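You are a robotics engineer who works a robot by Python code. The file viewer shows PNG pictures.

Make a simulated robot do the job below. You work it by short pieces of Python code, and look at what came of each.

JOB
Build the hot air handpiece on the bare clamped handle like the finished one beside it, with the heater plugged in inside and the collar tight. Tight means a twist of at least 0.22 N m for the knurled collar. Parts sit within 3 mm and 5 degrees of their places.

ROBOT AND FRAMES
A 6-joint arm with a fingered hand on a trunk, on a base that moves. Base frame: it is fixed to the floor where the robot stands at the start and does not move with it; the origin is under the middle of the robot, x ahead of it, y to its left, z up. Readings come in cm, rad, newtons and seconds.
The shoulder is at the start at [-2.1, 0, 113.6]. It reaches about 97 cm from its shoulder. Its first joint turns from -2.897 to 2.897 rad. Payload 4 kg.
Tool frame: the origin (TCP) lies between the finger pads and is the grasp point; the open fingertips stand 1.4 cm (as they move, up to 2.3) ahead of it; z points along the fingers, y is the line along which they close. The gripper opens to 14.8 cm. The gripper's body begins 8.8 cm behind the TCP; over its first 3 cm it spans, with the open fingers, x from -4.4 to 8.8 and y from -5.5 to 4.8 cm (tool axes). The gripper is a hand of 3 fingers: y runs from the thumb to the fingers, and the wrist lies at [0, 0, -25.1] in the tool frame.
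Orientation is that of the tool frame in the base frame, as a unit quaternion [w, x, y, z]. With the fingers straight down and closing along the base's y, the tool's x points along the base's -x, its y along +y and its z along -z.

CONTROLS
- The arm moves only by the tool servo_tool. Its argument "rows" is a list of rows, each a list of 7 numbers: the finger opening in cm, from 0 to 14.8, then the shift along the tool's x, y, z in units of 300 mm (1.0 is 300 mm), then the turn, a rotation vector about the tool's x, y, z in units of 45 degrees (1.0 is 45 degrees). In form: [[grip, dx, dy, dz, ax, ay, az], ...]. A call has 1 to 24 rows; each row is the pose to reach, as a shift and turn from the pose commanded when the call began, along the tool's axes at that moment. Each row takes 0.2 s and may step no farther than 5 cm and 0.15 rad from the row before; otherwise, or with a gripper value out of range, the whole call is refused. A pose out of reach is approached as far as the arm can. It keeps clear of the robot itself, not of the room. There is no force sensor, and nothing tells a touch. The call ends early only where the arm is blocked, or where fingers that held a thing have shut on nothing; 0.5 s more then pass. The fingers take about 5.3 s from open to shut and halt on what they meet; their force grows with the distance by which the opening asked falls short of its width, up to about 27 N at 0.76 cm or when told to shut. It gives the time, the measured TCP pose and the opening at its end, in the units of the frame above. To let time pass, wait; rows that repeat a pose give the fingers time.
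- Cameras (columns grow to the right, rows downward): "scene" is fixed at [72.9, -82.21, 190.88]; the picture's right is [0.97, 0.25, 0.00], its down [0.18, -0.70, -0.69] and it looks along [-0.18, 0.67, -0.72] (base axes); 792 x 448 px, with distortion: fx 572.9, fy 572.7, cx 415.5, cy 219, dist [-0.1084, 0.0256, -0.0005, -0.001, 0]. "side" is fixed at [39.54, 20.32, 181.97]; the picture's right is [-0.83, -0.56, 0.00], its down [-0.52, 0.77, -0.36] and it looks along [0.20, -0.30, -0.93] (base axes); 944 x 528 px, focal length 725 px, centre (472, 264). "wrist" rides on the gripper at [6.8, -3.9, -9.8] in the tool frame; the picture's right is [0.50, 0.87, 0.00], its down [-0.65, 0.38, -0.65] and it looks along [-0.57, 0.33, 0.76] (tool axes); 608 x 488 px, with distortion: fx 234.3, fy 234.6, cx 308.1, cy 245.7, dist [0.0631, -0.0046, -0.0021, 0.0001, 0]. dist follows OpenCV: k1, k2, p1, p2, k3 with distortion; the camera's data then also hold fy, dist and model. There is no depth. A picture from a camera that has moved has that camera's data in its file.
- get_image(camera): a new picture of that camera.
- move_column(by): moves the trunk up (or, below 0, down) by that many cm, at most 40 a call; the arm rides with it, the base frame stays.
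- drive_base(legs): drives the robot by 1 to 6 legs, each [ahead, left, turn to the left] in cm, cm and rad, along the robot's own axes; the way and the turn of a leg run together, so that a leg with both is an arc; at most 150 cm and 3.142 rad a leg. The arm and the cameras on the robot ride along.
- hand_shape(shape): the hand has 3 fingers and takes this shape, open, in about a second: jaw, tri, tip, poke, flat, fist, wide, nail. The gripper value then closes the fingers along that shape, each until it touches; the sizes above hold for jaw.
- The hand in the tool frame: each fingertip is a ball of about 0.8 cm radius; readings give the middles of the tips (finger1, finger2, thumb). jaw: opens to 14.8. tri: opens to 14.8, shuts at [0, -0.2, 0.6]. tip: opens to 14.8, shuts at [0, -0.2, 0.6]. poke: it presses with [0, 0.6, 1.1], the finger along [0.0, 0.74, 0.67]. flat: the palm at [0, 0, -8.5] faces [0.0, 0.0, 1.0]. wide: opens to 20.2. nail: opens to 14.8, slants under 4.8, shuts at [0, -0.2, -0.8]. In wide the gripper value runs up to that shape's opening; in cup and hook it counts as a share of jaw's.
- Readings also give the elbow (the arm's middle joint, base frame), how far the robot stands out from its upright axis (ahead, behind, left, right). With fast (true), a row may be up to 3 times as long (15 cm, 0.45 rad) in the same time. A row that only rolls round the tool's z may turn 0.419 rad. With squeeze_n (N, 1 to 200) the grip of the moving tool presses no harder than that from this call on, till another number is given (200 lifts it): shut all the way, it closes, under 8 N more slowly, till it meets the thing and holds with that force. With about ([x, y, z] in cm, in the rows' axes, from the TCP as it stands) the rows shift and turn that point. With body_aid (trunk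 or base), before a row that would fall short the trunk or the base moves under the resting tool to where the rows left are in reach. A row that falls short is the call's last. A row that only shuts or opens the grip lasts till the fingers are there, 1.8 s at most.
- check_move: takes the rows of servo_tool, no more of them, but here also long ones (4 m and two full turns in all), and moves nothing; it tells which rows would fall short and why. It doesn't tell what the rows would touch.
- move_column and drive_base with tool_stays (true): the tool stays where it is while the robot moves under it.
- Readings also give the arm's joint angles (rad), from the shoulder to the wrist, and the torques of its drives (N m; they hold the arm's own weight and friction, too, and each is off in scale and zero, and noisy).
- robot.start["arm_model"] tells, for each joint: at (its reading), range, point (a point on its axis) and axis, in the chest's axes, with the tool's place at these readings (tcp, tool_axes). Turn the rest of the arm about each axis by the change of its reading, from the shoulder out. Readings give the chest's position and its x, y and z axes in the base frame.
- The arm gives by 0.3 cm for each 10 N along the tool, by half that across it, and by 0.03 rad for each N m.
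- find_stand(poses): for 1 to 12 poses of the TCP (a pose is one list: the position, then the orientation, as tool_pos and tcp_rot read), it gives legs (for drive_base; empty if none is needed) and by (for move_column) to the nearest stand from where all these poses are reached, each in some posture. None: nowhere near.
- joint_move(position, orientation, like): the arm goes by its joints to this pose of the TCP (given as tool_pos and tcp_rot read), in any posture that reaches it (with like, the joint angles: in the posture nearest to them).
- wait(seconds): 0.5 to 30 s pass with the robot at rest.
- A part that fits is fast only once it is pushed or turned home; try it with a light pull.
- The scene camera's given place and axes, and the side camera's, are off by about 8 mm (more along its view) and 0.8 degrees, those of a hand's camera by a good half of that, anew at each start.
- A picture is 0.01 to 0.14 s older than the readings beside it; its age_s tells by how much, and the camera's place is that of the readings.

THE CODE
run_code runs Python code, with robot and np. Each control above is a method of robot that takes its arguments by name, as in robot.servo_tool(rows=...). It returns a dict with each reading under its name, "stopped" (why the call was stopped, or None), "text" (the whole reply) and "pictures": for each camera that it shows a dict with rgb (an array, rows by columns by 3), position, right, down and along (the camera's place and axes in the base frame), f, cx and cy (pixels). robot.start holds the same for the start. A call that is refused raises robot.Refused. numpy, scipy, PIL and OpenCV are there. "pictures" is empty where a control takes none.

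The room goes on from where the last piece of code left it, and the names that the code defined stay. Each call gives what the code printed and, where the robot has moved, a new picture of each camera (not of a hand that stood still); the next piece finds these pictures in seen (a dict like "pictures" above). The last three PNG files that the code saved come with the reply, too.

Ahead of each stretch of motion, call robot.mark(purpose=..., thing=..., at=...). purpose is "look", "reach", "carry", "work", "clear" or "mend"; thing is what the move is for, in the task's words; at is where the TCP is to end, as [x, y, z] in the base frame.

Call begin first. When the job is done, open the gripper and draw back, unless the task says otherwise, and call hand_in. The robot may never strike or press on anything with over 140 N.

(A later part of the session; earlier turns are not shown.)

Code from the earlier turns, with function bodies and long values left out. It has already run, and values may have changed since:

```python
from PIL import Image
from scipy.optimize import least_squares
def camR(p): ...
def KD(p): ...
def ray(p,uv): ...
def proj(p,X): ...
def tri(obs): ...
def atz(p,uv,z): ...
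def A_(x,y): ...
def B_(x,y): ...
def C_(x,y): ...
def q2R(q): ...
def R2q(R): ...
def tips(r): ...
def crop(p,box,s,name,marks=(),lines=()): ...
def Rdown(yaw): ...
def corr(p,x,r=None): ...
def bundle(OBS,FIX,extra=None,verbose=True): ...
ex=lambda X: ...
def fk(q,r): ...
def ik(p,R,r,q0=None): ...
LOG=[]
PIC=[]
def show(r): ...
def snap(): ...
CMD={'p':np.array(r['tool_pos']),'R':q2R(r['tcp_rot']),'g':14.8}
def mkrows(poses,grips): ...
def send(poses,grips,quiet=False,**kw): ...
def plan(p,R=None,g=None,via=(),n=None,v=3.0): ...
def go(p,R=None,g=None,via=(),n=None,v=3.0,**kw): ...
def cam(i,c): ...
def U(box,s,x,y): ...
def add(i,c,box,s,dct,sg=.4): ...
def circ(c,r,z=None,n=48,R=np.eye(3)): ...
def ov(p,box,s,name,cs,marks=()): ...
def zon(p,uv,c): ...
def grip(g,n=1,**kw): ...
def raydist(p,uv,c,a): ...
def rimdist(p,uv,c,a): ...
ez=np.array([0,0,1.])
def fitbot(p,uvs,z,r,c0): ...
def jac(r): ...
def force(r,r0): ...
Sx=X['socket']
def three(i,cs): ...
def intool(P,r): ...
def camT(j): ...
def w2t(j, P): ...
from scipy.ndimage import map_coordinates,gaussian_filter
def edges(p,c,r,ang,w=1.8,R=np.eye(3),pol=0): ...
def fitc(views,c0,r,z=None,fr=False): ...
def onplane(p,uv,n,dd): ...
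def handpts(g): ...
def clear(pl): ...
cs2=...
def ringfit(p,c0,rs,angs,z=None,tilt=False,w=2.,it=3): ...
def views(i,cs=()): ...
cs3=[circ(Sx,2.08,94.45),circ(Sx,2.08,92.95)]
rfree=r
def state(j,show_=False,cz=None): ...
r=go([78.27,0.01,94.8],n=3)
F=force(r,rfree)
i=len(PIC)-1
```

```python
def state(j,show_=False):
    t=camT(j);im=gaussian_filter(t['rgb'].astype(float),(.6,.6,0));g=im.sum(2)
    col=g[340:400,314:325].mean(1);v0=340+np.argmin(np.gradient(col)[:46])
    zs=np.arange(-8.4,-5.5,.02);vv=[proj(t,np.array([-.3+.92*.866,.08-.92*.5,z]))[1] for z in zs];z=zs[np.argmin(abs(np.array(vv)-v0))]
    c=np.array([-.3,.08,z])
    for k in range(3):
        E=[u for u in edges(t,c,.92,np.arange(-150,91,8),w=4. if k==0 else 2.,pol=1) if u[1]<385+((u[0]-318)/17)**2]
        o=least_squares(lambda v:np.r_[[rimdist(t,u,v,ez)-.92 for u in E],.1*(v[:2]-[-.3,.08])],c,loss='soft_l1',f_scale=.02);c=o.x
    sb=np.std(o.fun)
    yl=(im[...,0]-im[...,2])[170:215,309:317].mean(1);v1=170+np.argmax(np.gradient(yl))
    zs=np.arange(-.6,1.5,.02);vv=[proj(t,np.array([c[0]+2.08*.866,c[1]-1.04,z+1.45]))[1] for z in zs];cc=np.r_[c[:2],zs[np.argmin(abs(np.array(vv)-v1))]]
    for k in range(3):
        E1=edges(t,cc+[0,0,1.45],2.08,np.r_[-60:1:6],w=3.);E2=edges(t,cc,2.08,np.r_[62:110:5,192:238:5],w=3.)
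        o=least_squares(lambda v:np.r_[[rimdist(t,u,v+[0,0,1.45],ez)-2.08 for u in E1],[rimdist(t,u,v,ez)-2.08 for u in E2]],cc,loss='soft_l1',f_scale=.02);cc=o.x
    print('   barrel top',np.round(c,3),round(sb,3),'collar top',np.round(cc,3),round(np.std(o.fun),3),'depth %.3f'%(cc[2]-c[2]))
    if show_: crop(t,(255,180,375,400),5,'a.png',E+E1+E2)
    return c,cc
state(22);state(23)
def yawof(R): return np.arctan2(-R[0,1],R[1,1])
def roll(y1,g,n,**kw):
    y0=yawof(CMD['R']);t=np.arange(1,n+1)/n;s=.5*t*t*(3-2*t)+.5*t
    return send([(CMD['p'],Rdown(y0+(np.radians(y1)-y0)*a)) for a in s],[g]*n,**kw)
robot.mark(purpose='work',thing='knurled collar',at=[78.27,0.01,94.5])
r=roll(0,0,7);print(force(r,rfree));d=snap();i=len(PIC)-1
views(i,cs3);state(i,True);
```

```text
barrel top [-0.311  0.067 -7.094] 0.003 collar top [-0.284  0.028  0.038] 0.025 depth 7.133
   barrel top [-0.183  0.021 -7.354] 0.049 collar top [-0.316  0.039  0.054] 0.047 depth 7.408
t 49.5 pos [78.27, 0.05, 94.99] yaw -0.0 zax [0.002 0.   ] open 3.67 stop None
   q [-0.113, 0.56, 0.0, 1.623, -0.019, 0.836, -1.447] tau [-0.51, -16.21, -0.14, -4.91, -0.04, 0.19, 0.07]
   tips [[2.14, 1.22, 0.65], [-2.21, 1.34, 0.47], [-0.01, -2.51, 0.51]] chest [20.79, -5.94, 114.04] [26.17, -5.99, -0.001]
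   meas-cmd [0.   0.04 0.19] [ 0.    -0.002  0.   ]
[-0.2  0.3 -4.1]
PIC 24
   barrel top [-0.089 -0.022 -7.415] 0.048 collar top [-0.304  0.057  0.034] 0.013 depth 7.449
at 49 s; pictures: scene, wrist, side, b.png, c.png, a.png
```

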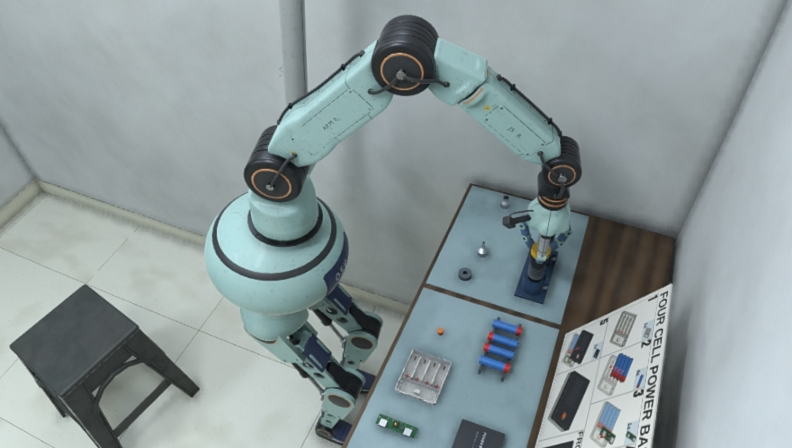

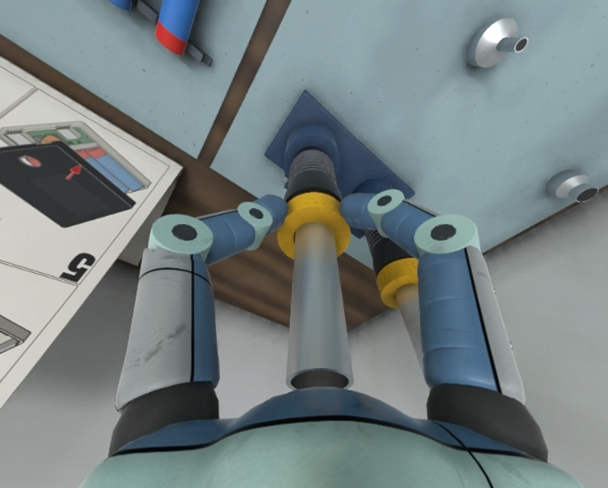

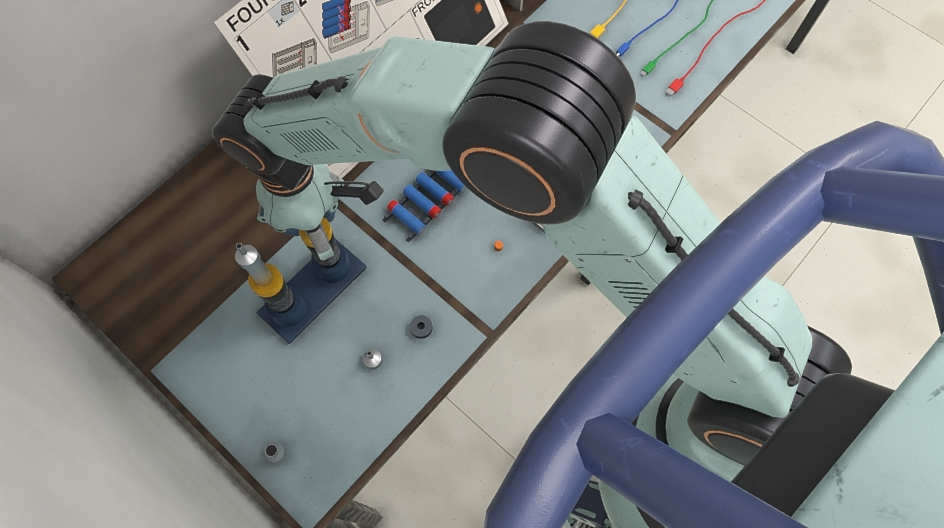

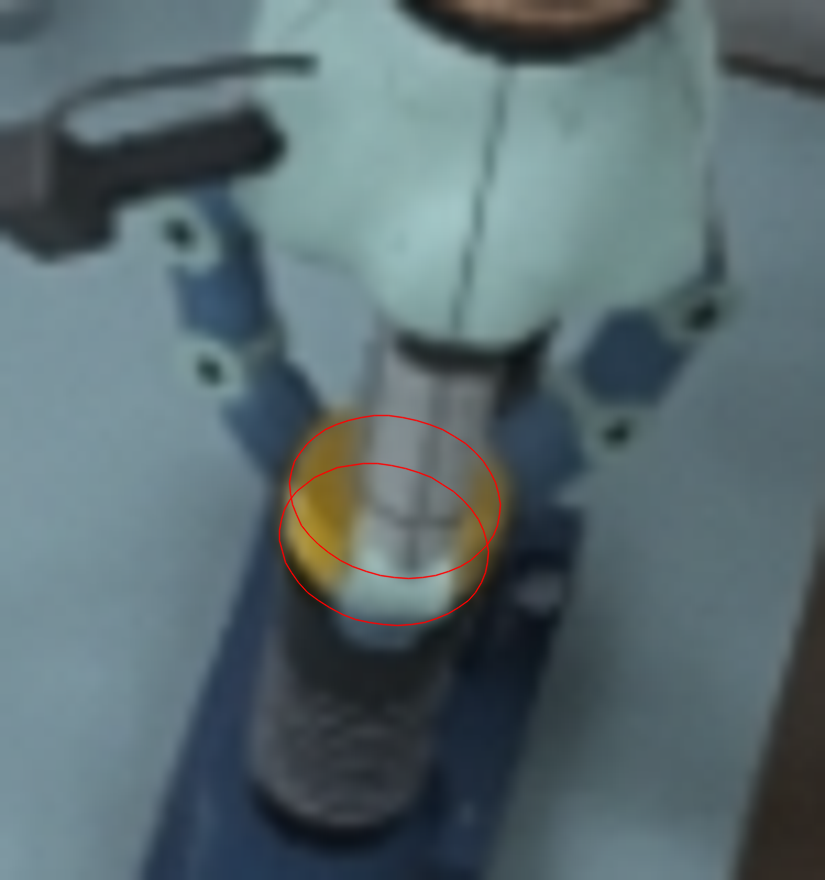

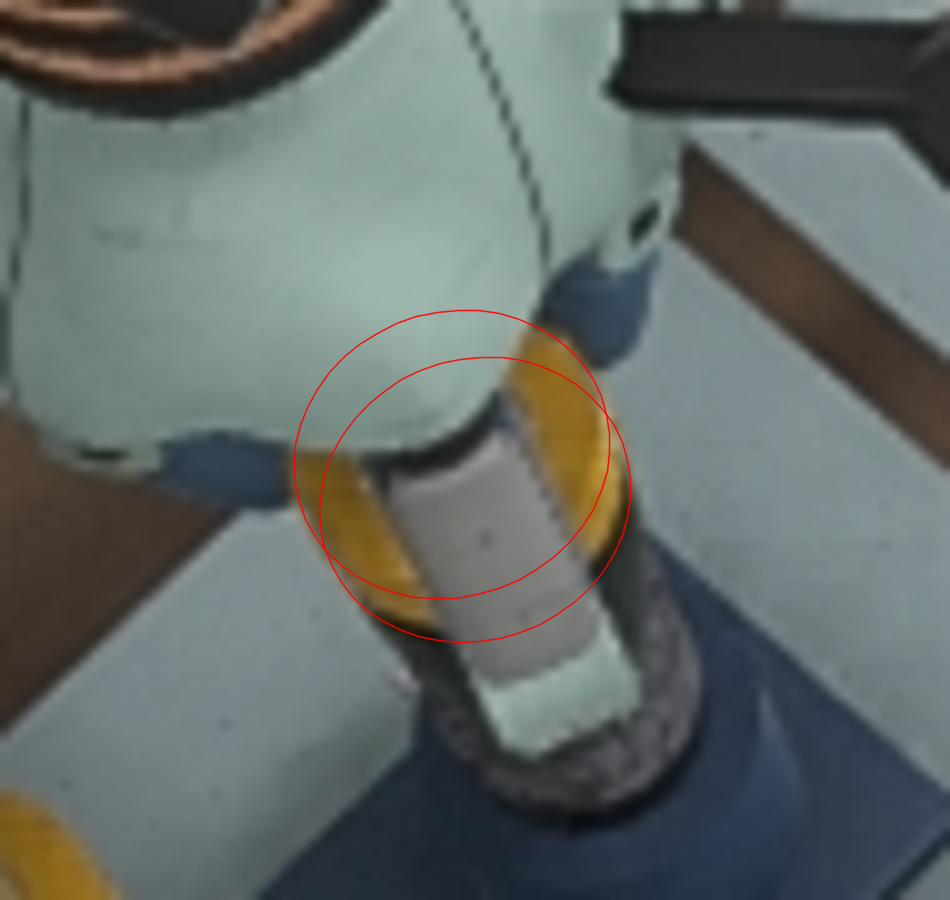

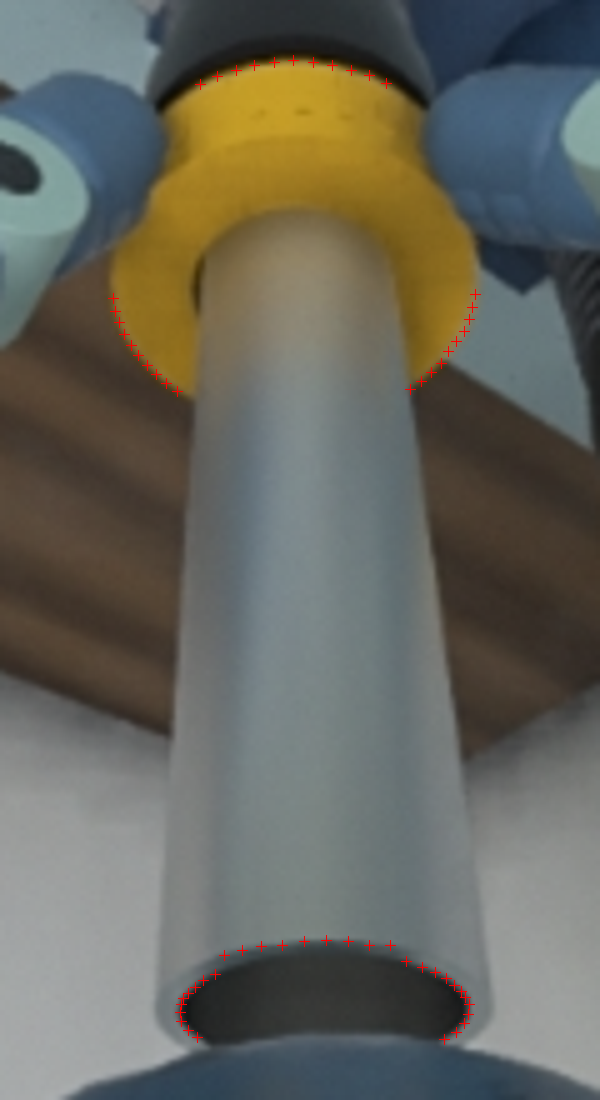

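```python
print(clear(([(CMD['p'],Rdown(np.radians(y))) for y in np.arange(-10,-101,-10)],[5.2]*10)))
r=roll(-100,0,8);print(force(r,rfree));d=snap();i=len(PIC)-1
views(i,cs3);state(i,True);
```

```text
{'model': np.float64(0.95), 'work': np.float64(1.72)}
t 51.4 pos [78.35, 0.07, 95.01] yaw -100.1 zax [-0.001   0.0044] open 3.69 stop None
   q [-0.112, 0.564, 0.0, 1.62, -0.012, 0.838, 0.297] tau [0.9, -16.78, -0.08, -4.61, -0.29, -0.02, 0.14]
   tips [[2.21, 1.22, 0.62], [-2.21, 1.34, 0.47], [-0.01, -2.51, 0.51]] chest [20.78, -5.92, 114.04] [26.17, -5.99, -0.001]
   meas-cmd [0.08 0.06 0.21] [ 0.0044  0.001  -0.0012]
[-0.7 -2.2 -3.1]
PIC 25
   barrel top [-2.170e-01 -1.000e-03 -7.438e+00] 0.007 collar top [-0.288  0.076  0.073] 0.007 depth 7.510
at 51 s; pictures: scene, wrist, side, b.png, c.png, a.png
```

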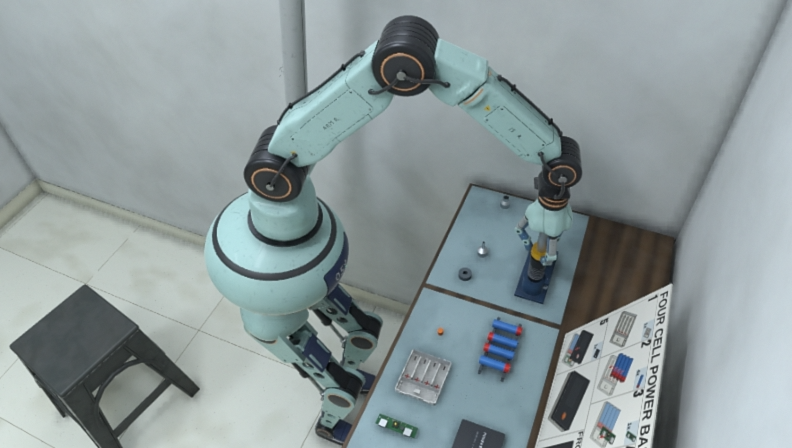

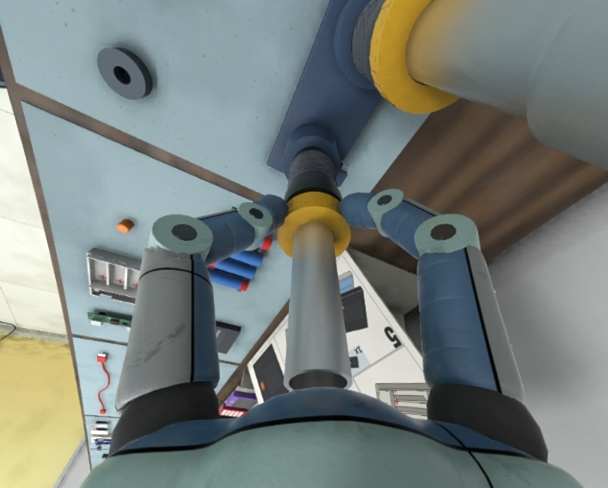

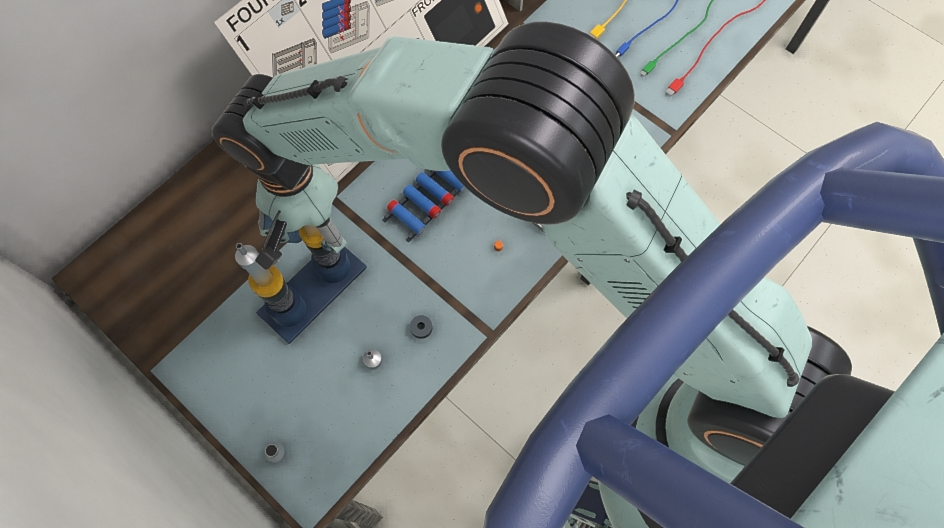

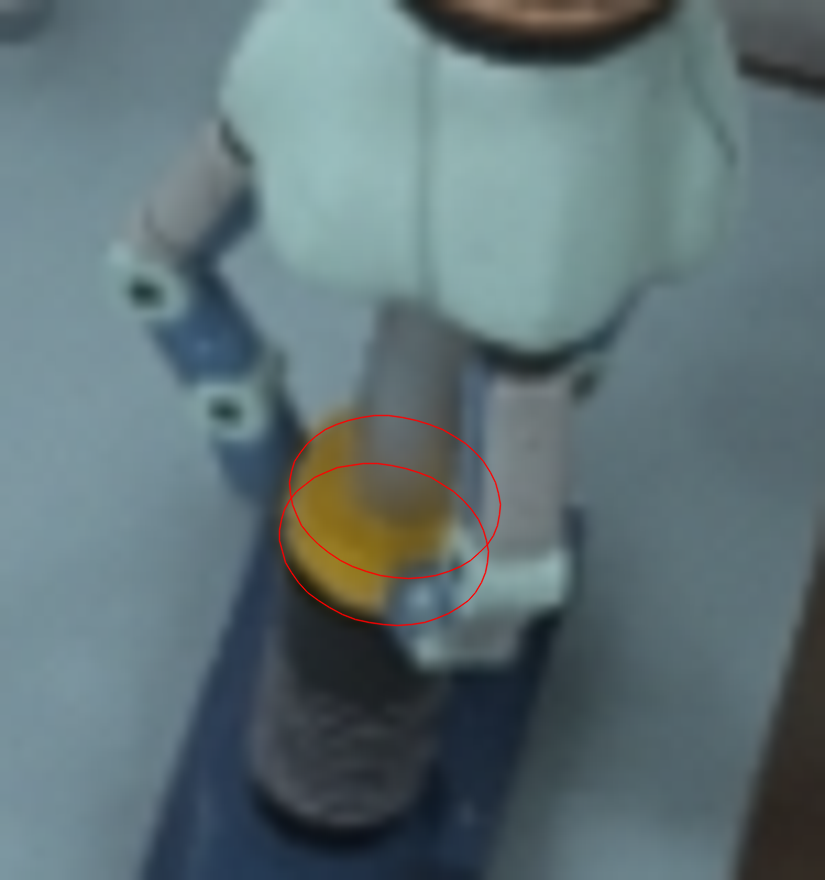

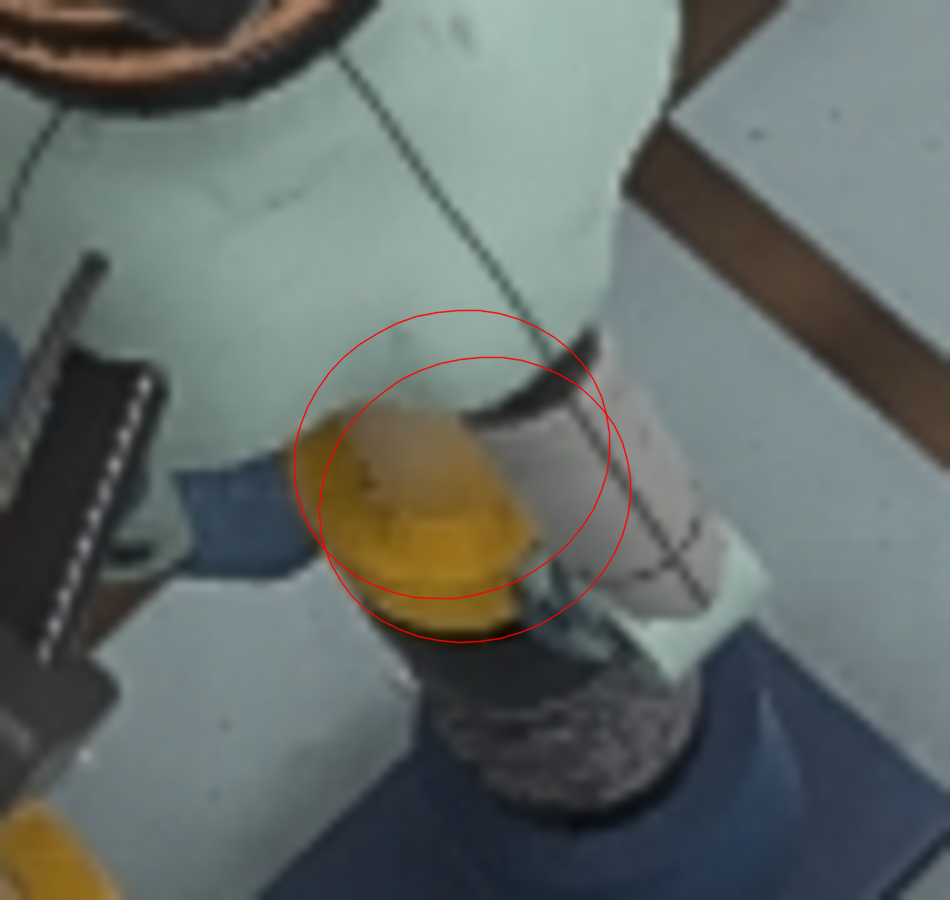

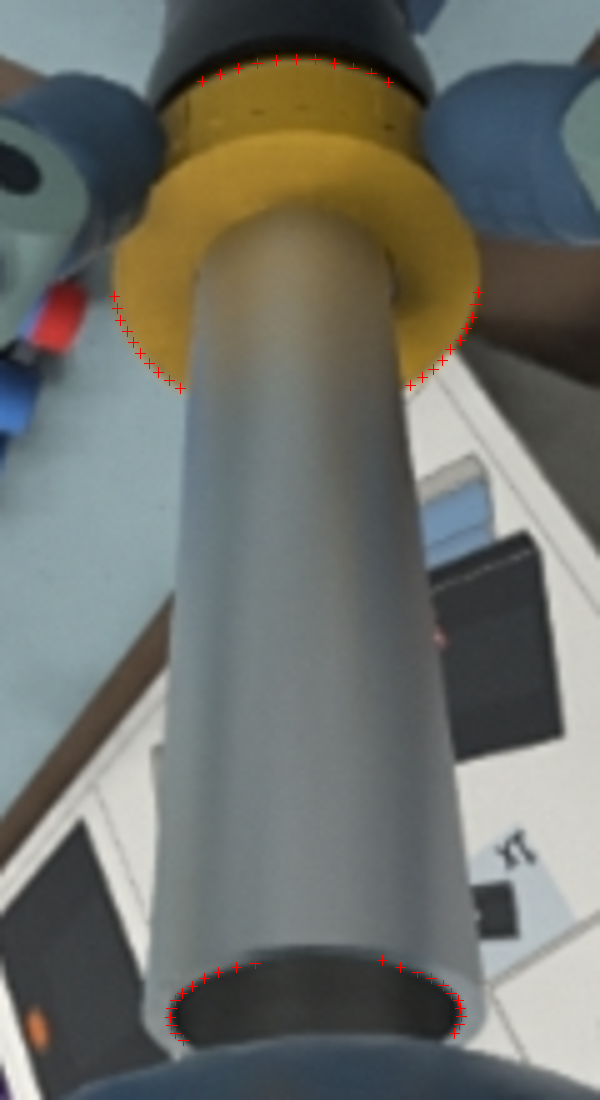

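```python
def sprof(n): 
    t=np.arange(1,n+1)/n;return .5*t*t*(3-2*t)+.5*t
def back(z,y1=80,xy=(78.28,0.04),sq=8):
    r=grip(5.1,quiet=True)
    assert r['opening']>4.6,r['opening']
    y0=yawof(CMD['R']);p=np.array([xy[0],xy[1],z]);ya=y0+.12;n=int(np.ceil((np.radians(y1)-ya)/.31))
    ps=[(p,Rdown(ya))]+[(p,Rdown(ya+(np.radians(y1)-ya)*a)) for a in sprof(n)]
    r0=send(ps,[5.1]*len(ps));snap();state(len(PIC)-1)
    r=grip(0,squeeze_n=sq);return r0,r
def stroke(y1,dz,rate=.26):
    y0=yawof(CMD['R']);p=CMD['p']+[0,0,dz];ya=y0-.08;n=int(np.ceil(abs(np.radians(y1)-ya)/rate))
    ps=[(p,Rdown(ya))]+[(p,Rdown(ya+(np.radians(y1)-ya)*a)) for a in sprof(n)]
    return send(ps,[0]*len(ps))
rfree,r=back(94.8);print(force(r,rfree));snap();ia=len(PIC)-1;state(ia)
r=stroke(-100,-.22);print(force(r,rfree));d=snap();i=len(PIC)-1
views(i,cs3);state(i);
def knurl(js,name='a.png'):
    ims=[]
    for j in js:
        im=crop(PIC[j]['wrist'],(280,185,350,225),14,None).astype(float);ims.append(np.clip(im*200/np.percentile(im[...,0],90),0,255).astype(np.uint8))
    Image.fromarray(np.vstack(ims)).save(name)
knurl([ia,i])
```

```text
meas-cmd [ 0.09 -0.01  0.14] [ 0.0028 -0.0002  0.0004]
t 55.0 pos [78.39, 0.01, 94.97] yaw 80.2 zax [-0.001   0.0043] open 5.03 stop None
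   q [-0.112, 0.565, 0.0, 1.618, -0.014, 0.841, -2.848] tau [-0.58, -17.85, -0.08, -5.93, 0.09, 0.01, 0.1]
   tips [[2.95, 1.63, 0.63], [-2.88, 1.69, 0.62], [-0.03, -3.32, 0.58]] chest [20.8, -5.94, 114.04] [26.17, -5.99, -0.001]
   meas-cmd [ 0.11 -0.03  0.17] [0.0043 0.001  0.0032]
PIC 26
   barrel top [-0.403  0.197 -7.381] 0.043 collar top [-0.269  0.048 -0.011] 0.044 depth 7.371
t 56.1 pos [78.41, -0.0, 94.94] yaw 80.0 zax [-0.0013  0.0015] open 3.43 stop None
   q [-0.112, 0.565, 0.0, 1.618, -0.014, 0.84, -2.845] tau [-0.66, -17.78, -0.08, -5.41, 0.11, 0.14, 0.1]
   tips [[2.21, 1.33, 0.66], [-2.22, 1.29, 0.59], [-0.02, -2.5, 0.56]] chest [20.85, -6.1, 113.97] [26.17, -5.99, -0.001]
   meas-cmd [ 0.13 -0.04  0.14] [0.0015 0.0013 0.0004]
[-1.   0.   0.1]
PIC 27
   barrel top [-0.361  0.19  -7.431] 0.046 collar top [-0.286  0.082  0.004] 0.034 depth 7.434
t 59.2 pos [78.16, 0.01, 94.74] yaw -100.1 zax [ 0.0069 -0.002 ] open 3.5 stop None
   q [-0.115, 0.562, 0.0, 1.63, -0.021, 0.824, 0.304] tau [0.05, -16.78, -0.13, -5.17, 0.12, 0.16, 0.06]
   tips [[2.21, 1.33, 0.66], [-2.22, 1.32, 0.5], [-0.02, -2.5, 0.56]] chest [20.8, -6.1, 113.97] [26.17, -5.99, -0.001]
   meas-cmd [-0.12 -0.03  0.16] [-0.002  -0.0069 -0.0024]
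[-0.5 -1.  -1.8]
PIC 28
   barrel top [-0.082 -0.079 -7.697] 0.035 collar top [-0.268  0.137 -0.05 ] 0.009 depth 7.647
at 59 s; pictures: scene, wrist, side, b.png, c.png, a.png
```

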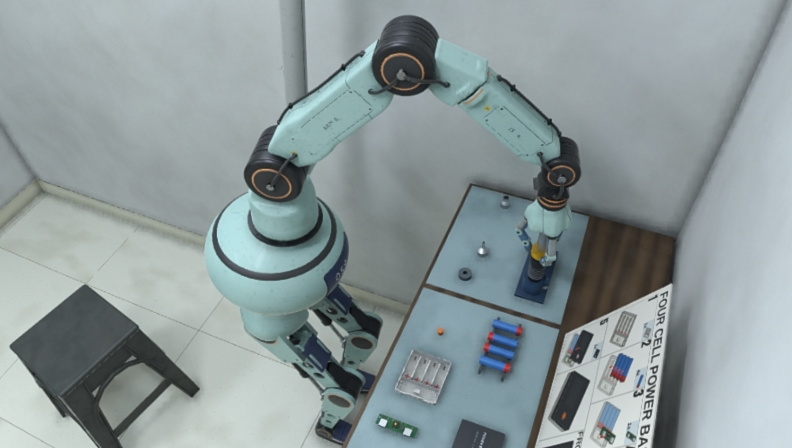

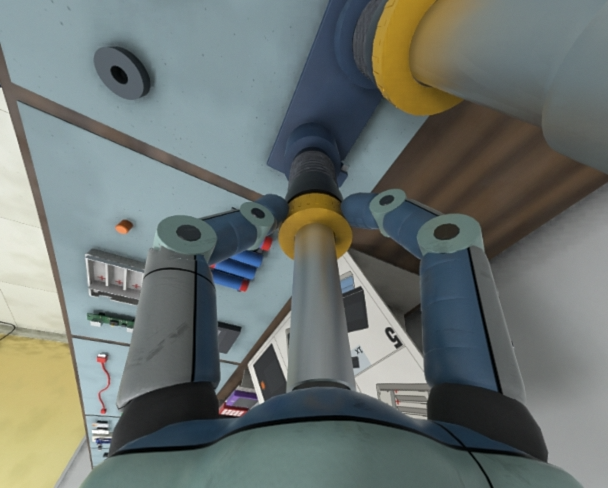

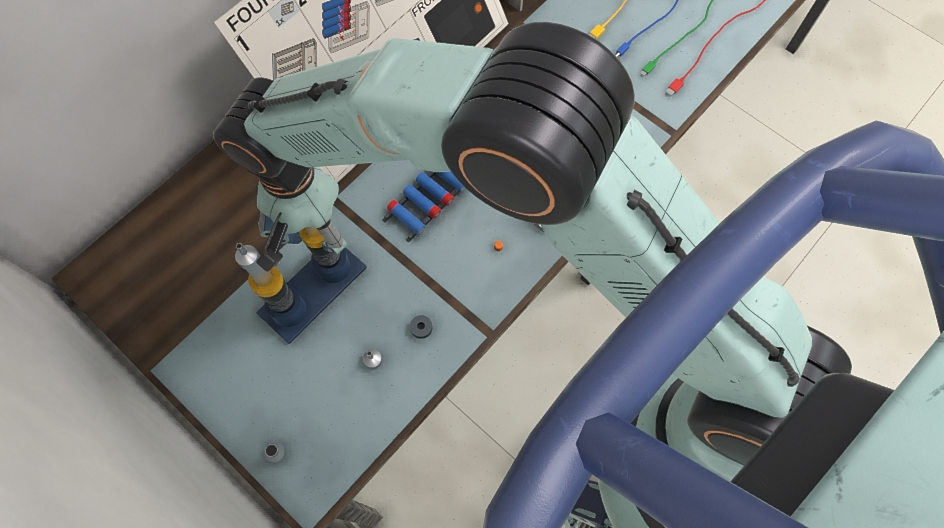

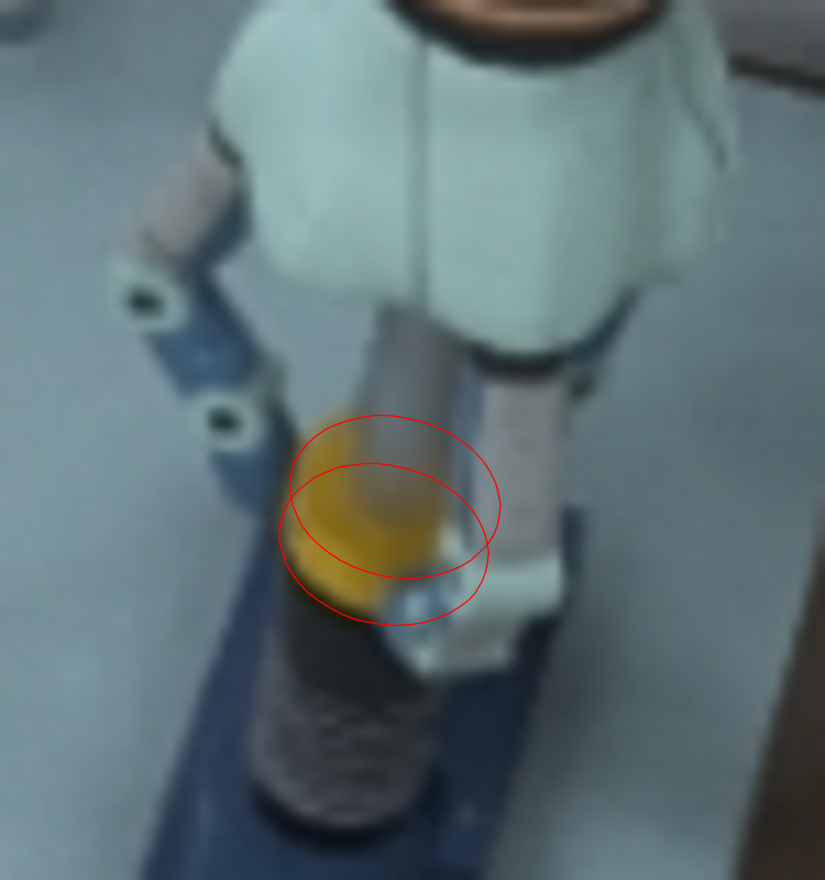

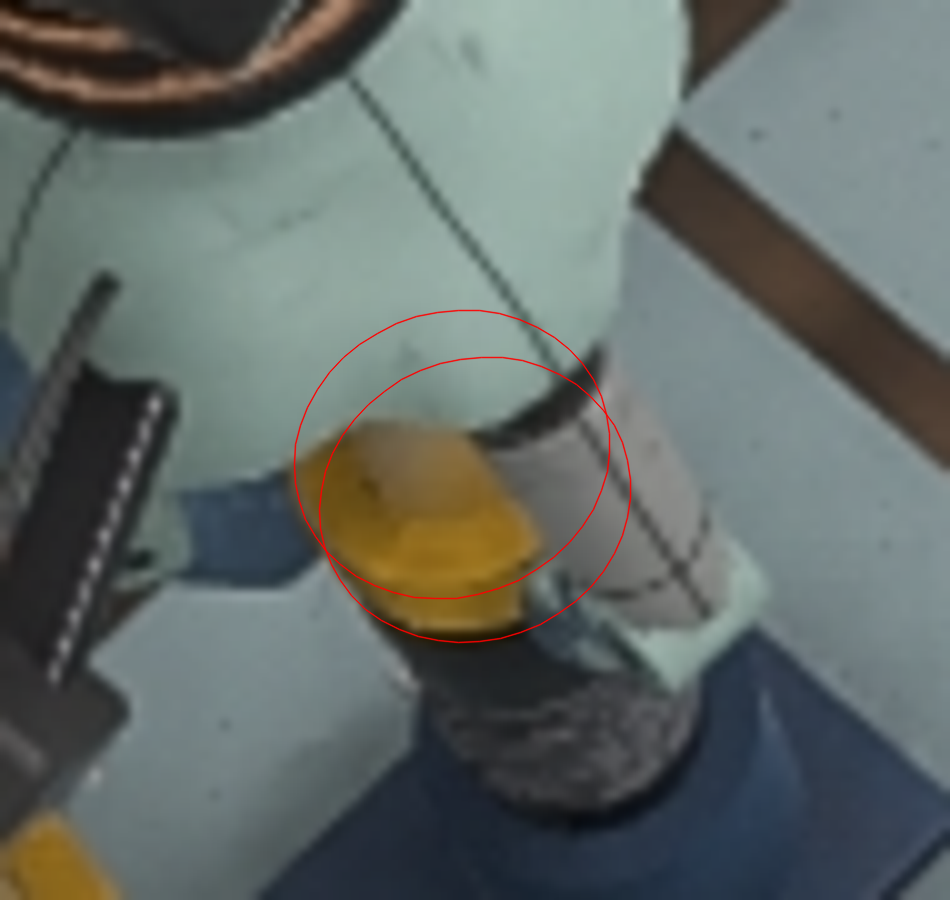

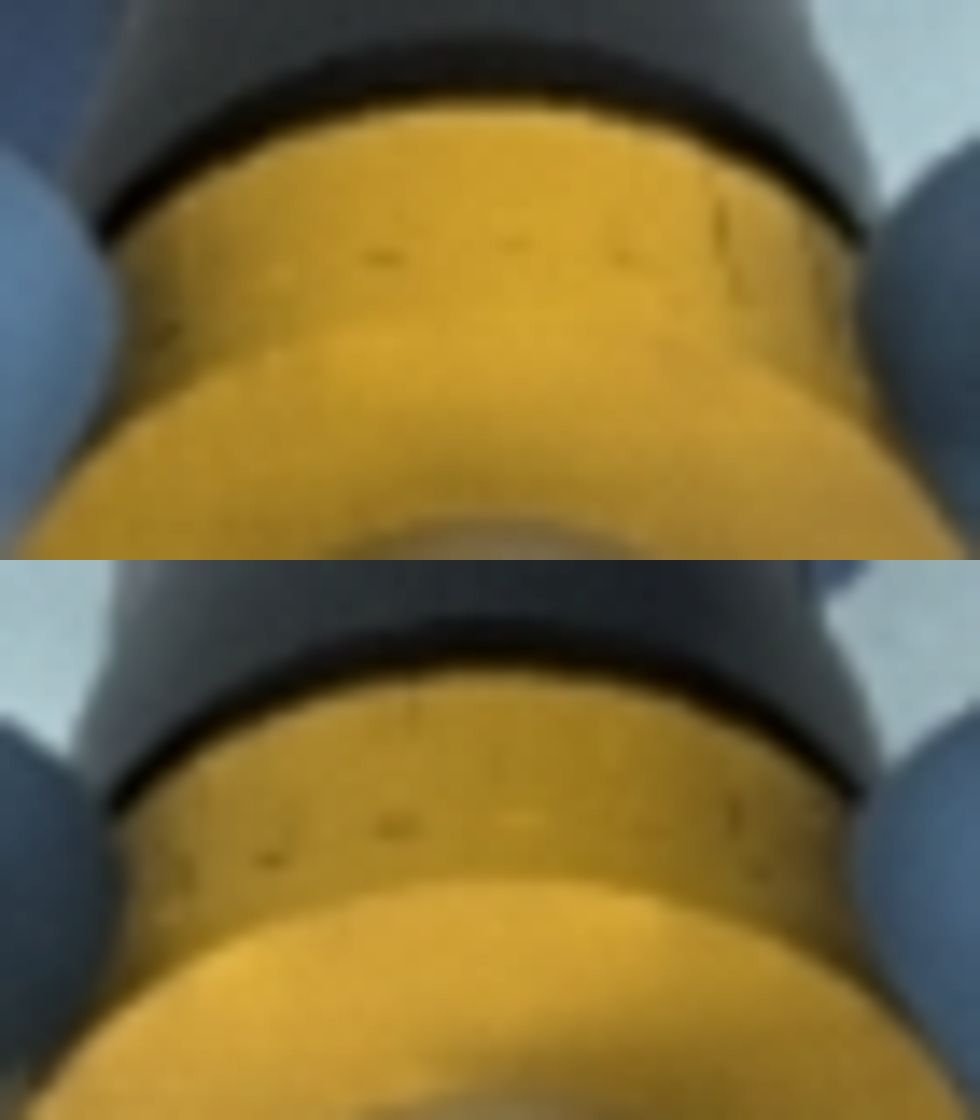

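```python
rfree,r=back(94.64,xy=(78.30,0.05));print(force(r,rfree));snap();ia=len(PIC)-1
r=stroke(-100,-.2);print(force(r,rfree));d=snap();i=len(PIC)-1
views(i,cs3);knurl([ia,i])
```

```text
meas-cmd [-0.06 -0.01 -0.11] [-0.002  -0.0069  0.0004]
t 62.7 pos [78.29, 0.05, 94.66] yaw 80.0 zax [0.0002 0.0028] open 5.07 stop None
   q [-0.113, 0.565, 0.0, 1.623, -0.017, 0.833, -2.845] tau [-0.67, -17.98, -0.19, -6.03, 0.16, 0.08, 0.08]
   tips [[2.86, 1.72, 0.63], [-2.9, 1.77, 0.63], [0.06, -3.44, 0.66]] chest [20.82, -6.1, 113.97] [26.17, -5.99, -0.001]
   meas-cmd [-0.01  0.    0.02] [ 0.0028 -0.0002  0.0004]
PIC 29
   barrel top [-0.934  0.47  -7.322] 0.044 collar top [-0.807  0.404  1.222] 0.083 depth 8.544
t 64.3 pos [78.34, 0.04, 94.63] yaw 79.9 zax [0.0015 0.0013] open 3.69 stop None
   q [-0.113, 0.565, 0.0, 1.621, -0.017, 0.833, -2.841] tau [-0.73, -18.46, -0.09, -5.67, 0.17, 0.19, 0.07]
   tips [[2.22, 1.33, 0.6], [-2.17, 1.38, 0.5], [0.08, -2.53, 0.56]] chest [20.84, -6.11, 113.97] [26.17, -5.99, -0.001]
   meas-cmd [ 0.04 -0.01 -0.01] [ 0.0013 -0.0015 -0.0024]
[-1.2 -0.   1.2]
PIC 30
t 67.3 pos [78.36, 0.02, 94.55] yaw -100.0 zax [ 0.0028 -0.0002] open 3.65 stop None
   q [-0.113, 0.567, 0.0, 1.623, -0.019, 0.827, 0.3] tau [-0.35, -16.61, -0.11, -4.99, 0.08, 0.22, 0.1]
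   tips [[2.22, 1.33, 0.6], [-2.17, 1.38, 0.5], [0.08, -2.53, 0.56]] chest [20.82, -6.1, 113.97] [26.17, -5.99, -0.001]
   meas-cmd [ 0.06 -0.03  0.11] [-0.0002 -0.0028  0.0004]
[-0.7 -0.6 -2.3]
PIC 31
at 67 s; pictures: scene, wrist, side, b.png, c.png, a.png
```

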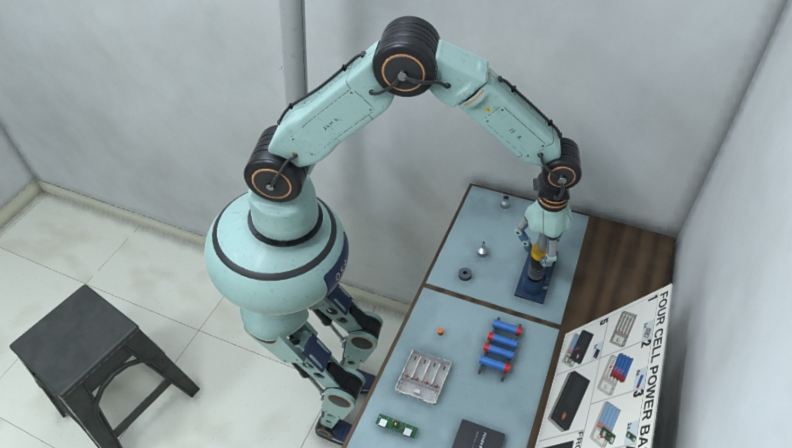

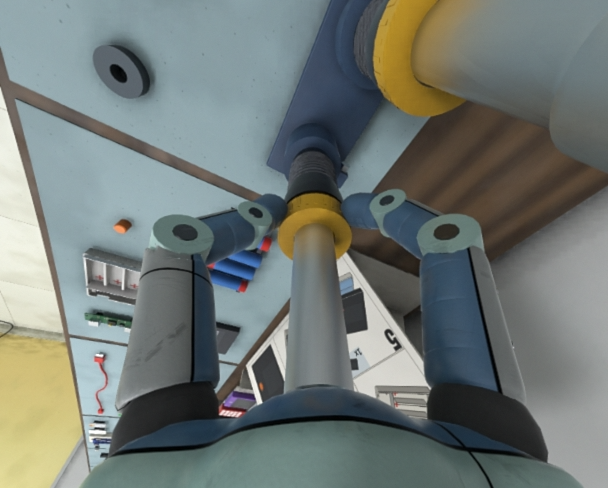

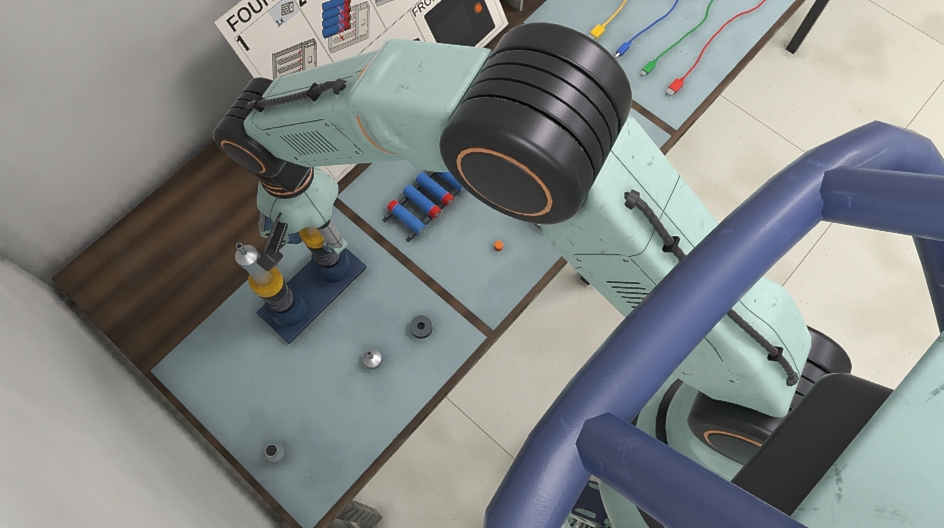

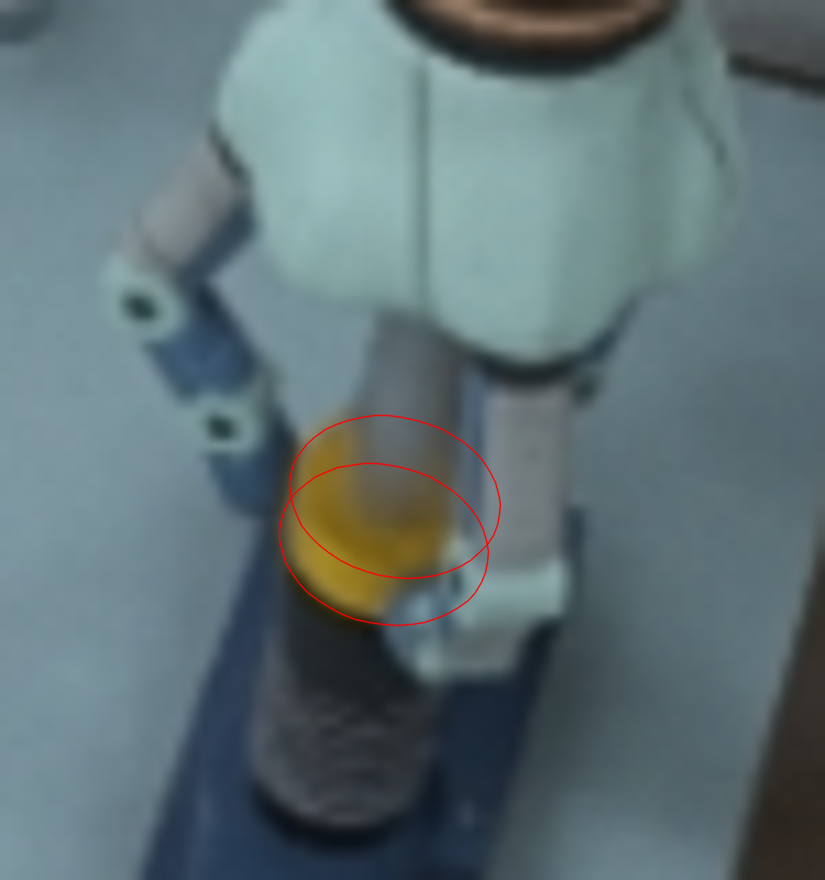

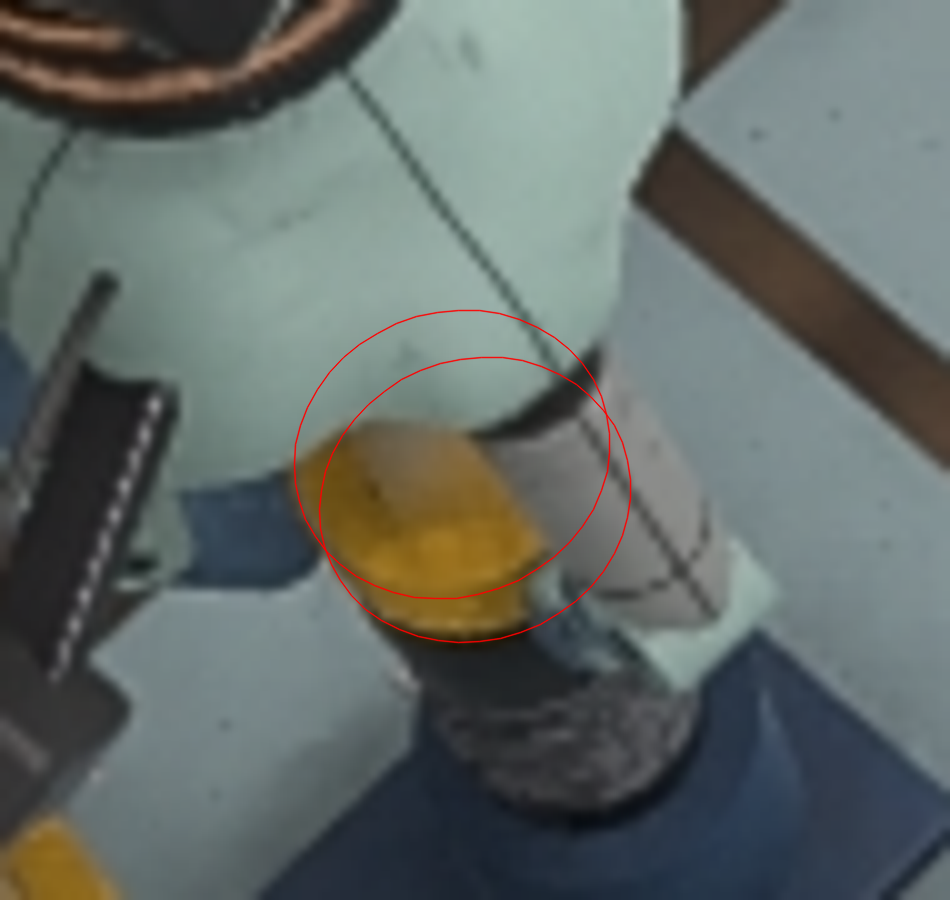

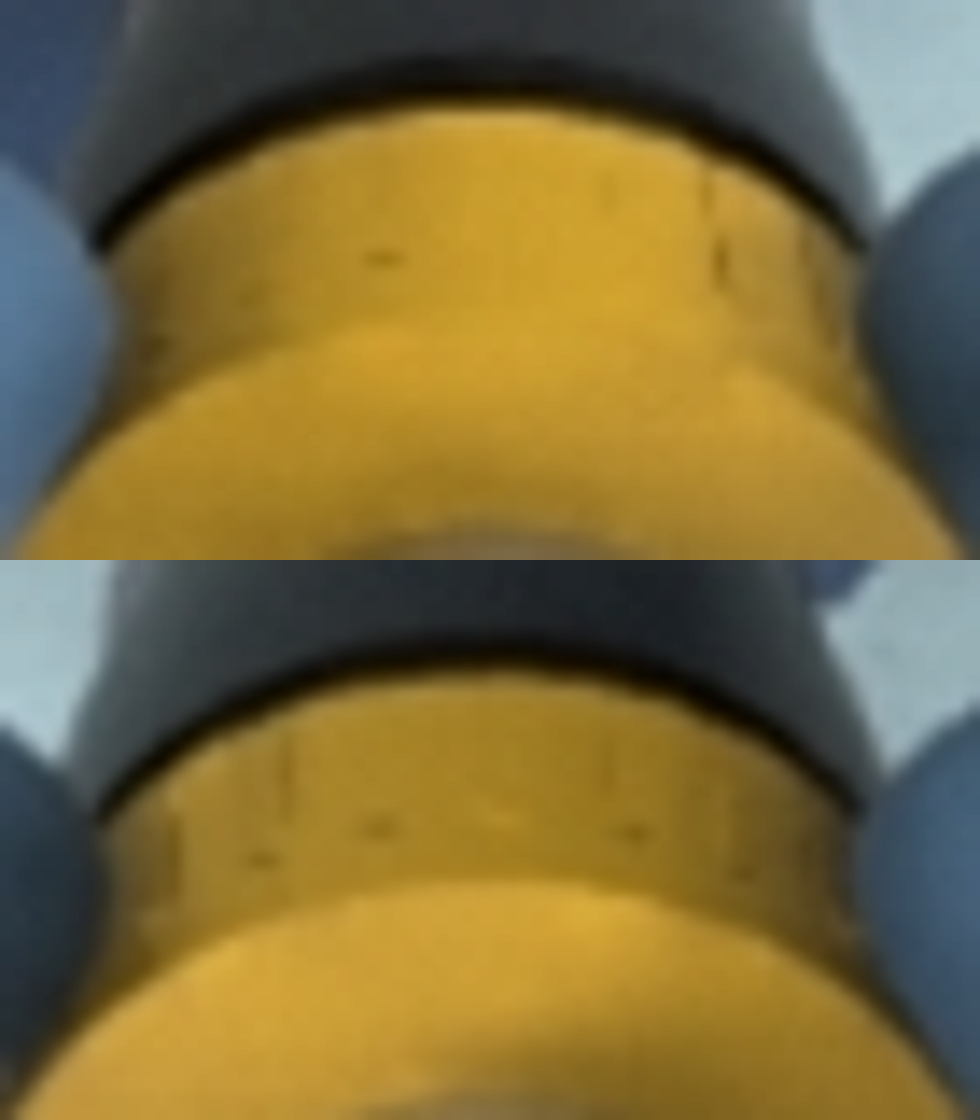

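```python
def state(j,show_=False): pass
def tau7(n=12):
    v=[robot.get_image(camera='scene').get('joint torques') for _ in range(n)]
    return None if v[0] is None else np.round(np.mean(v,0),3)
print(robot.get_image(camera='scene')['text']);print(tau7())
print('idle tau7',np.mean([x['joint torques'][6] for x in LOG[:25]]),np.std([x['joint torques'][6] for x in LOG[:25]]))
rfree,r=back(94.54,xy=(78.30,0.05));snap();ia=len(PIC)-1
r=stroke(20,-.2)
for y in (-40,-100):
    if r['joint torques'][6]>.19 or r['stopped']: break
    r=roll(y,0,5)
print(force(r,rfree),tau7());d=snap();i=len(PIC)-1
views(i,cs3);knurl([ia,i])
```

```text
taken
None
idle tau7 0.08199999999999999 0.024166091947189144
   meas-cmd [-0.11 -0.08 -0.02] [-0.0015 -0.0013  0.0032]
t 70.8 pos [78.31, -0.0, 94.65] yaw 80.2 zax [0.0072 0.0008] open 5.2 stop None
   q [-0.113, 0.565, 0.0, 1.627, -0.017, 0.824, -2.845] tau [-0.03, -18.1, -0.08, -5.85, 0.12, -0.02, 0.1]
   tips [[2.89, 1.65, 0.56], [-2.94, 1.72, 0.51], [0.03, -3.46, 0.62]] chest [20.83, -6.1, 113.97] [26.17, -5.99, -0.001]
   meas-cmd [ 0.01 -0.05  0.11] [ 0.0008 -0.0072  0.0032]
PIC 32
t 72.0 pos [78.33, -0.03, 94.66] yaw 79.9 zax [0.0059 0.0023] open 3.57 stop None
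   q [-0.113, 0.565, 0.0, 1.627, -0.017, 0.822, -2.841] tau [-0.67, -18.03, -0.03, -5.81, 0.06, -0.05, 0.08]
   tips [[2.22, 1.29, 0.61], [-2.24, 1.33, 0.61], [-0.05, -2.5, 0.6]] chest [20.83, -6.11, 113.97] [26.17, -5.99, -0.001]
   meas-cmd [ 0.03 -0.08  0.12] [ 0.0023 -0.0059 -0.0024]
PIC 33
t 73.4 pos [78.34, 0.09, 94.51] yaw 19.8 zax [ 0.0043 -0.0013] open 3.67 stop None
   q [-0.113, 0.567, 0.0, 1.627, -0.019, 0.824, -1.791] tau [-0.79, -16.9, -0.13, -4.86, 0.35, -0.02, 0.05]
   tips [[2.22, 1.29, 0.61], [-2.18, 1.25, 0.45], [-0.05, -2.5, 0.6]] chest [20.81, -6.11, 113.97] [26.17, -5.99, -0.001]
   meas-cmd [0.04 0.04 0.17] [-0.0013 -0.0043 -0.0033]
t 74.7 pos [78.29, 0.11, 94.47] yaw -40.3 zax [0.0026 0.0012] open 3.67 stop None
   q [-0.113, 0.569, 0.0, 1.627, -0.021, 0.824, -0.74] tau [-0.1, -16.43, -0.05, -5.37, 0.16, -0.09, 0.07]
   tips [[2.22, 1.29, 0.61], [-2.3, 1.34, 0.51], [-0.05, -2.5, 0.6]] chest [20.81, -6.1, 113.97] [26.17, -5.99, -0.001]
   meas-cmd [-0.01  0.06  0.13] [ 0.0012 -0.0026 -0.0061]
t 76.1 pos [78.29, 0.06, 94.42] yaw -100.1 zax [0.0018 0.0041] open 3.64 stop None
   q [-0.112, 0.567, 0.0, 1.627, -0.014, 0.826, 0.297] tau [-0.11, -17.92, -0.05, -5.53, 0.2, -0.14, 0.06]
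   tips [[2.22, 1.29, 0.61], [-2.19, 1.43, 0.64], [-0.05, -2.5, 0.6]] chest [20.81, -6.1, 113.96] [26.17, -5.99, -0.001]
   meas-cmd [-0.01  0.01  0.08] [ 0.0041 -0.0018 -0.0024]
[-0.2  0.2 -0.4] None
PIC 34
at 76 s; pictures: scene, wrist, side, b.png, c.png, a.png
```

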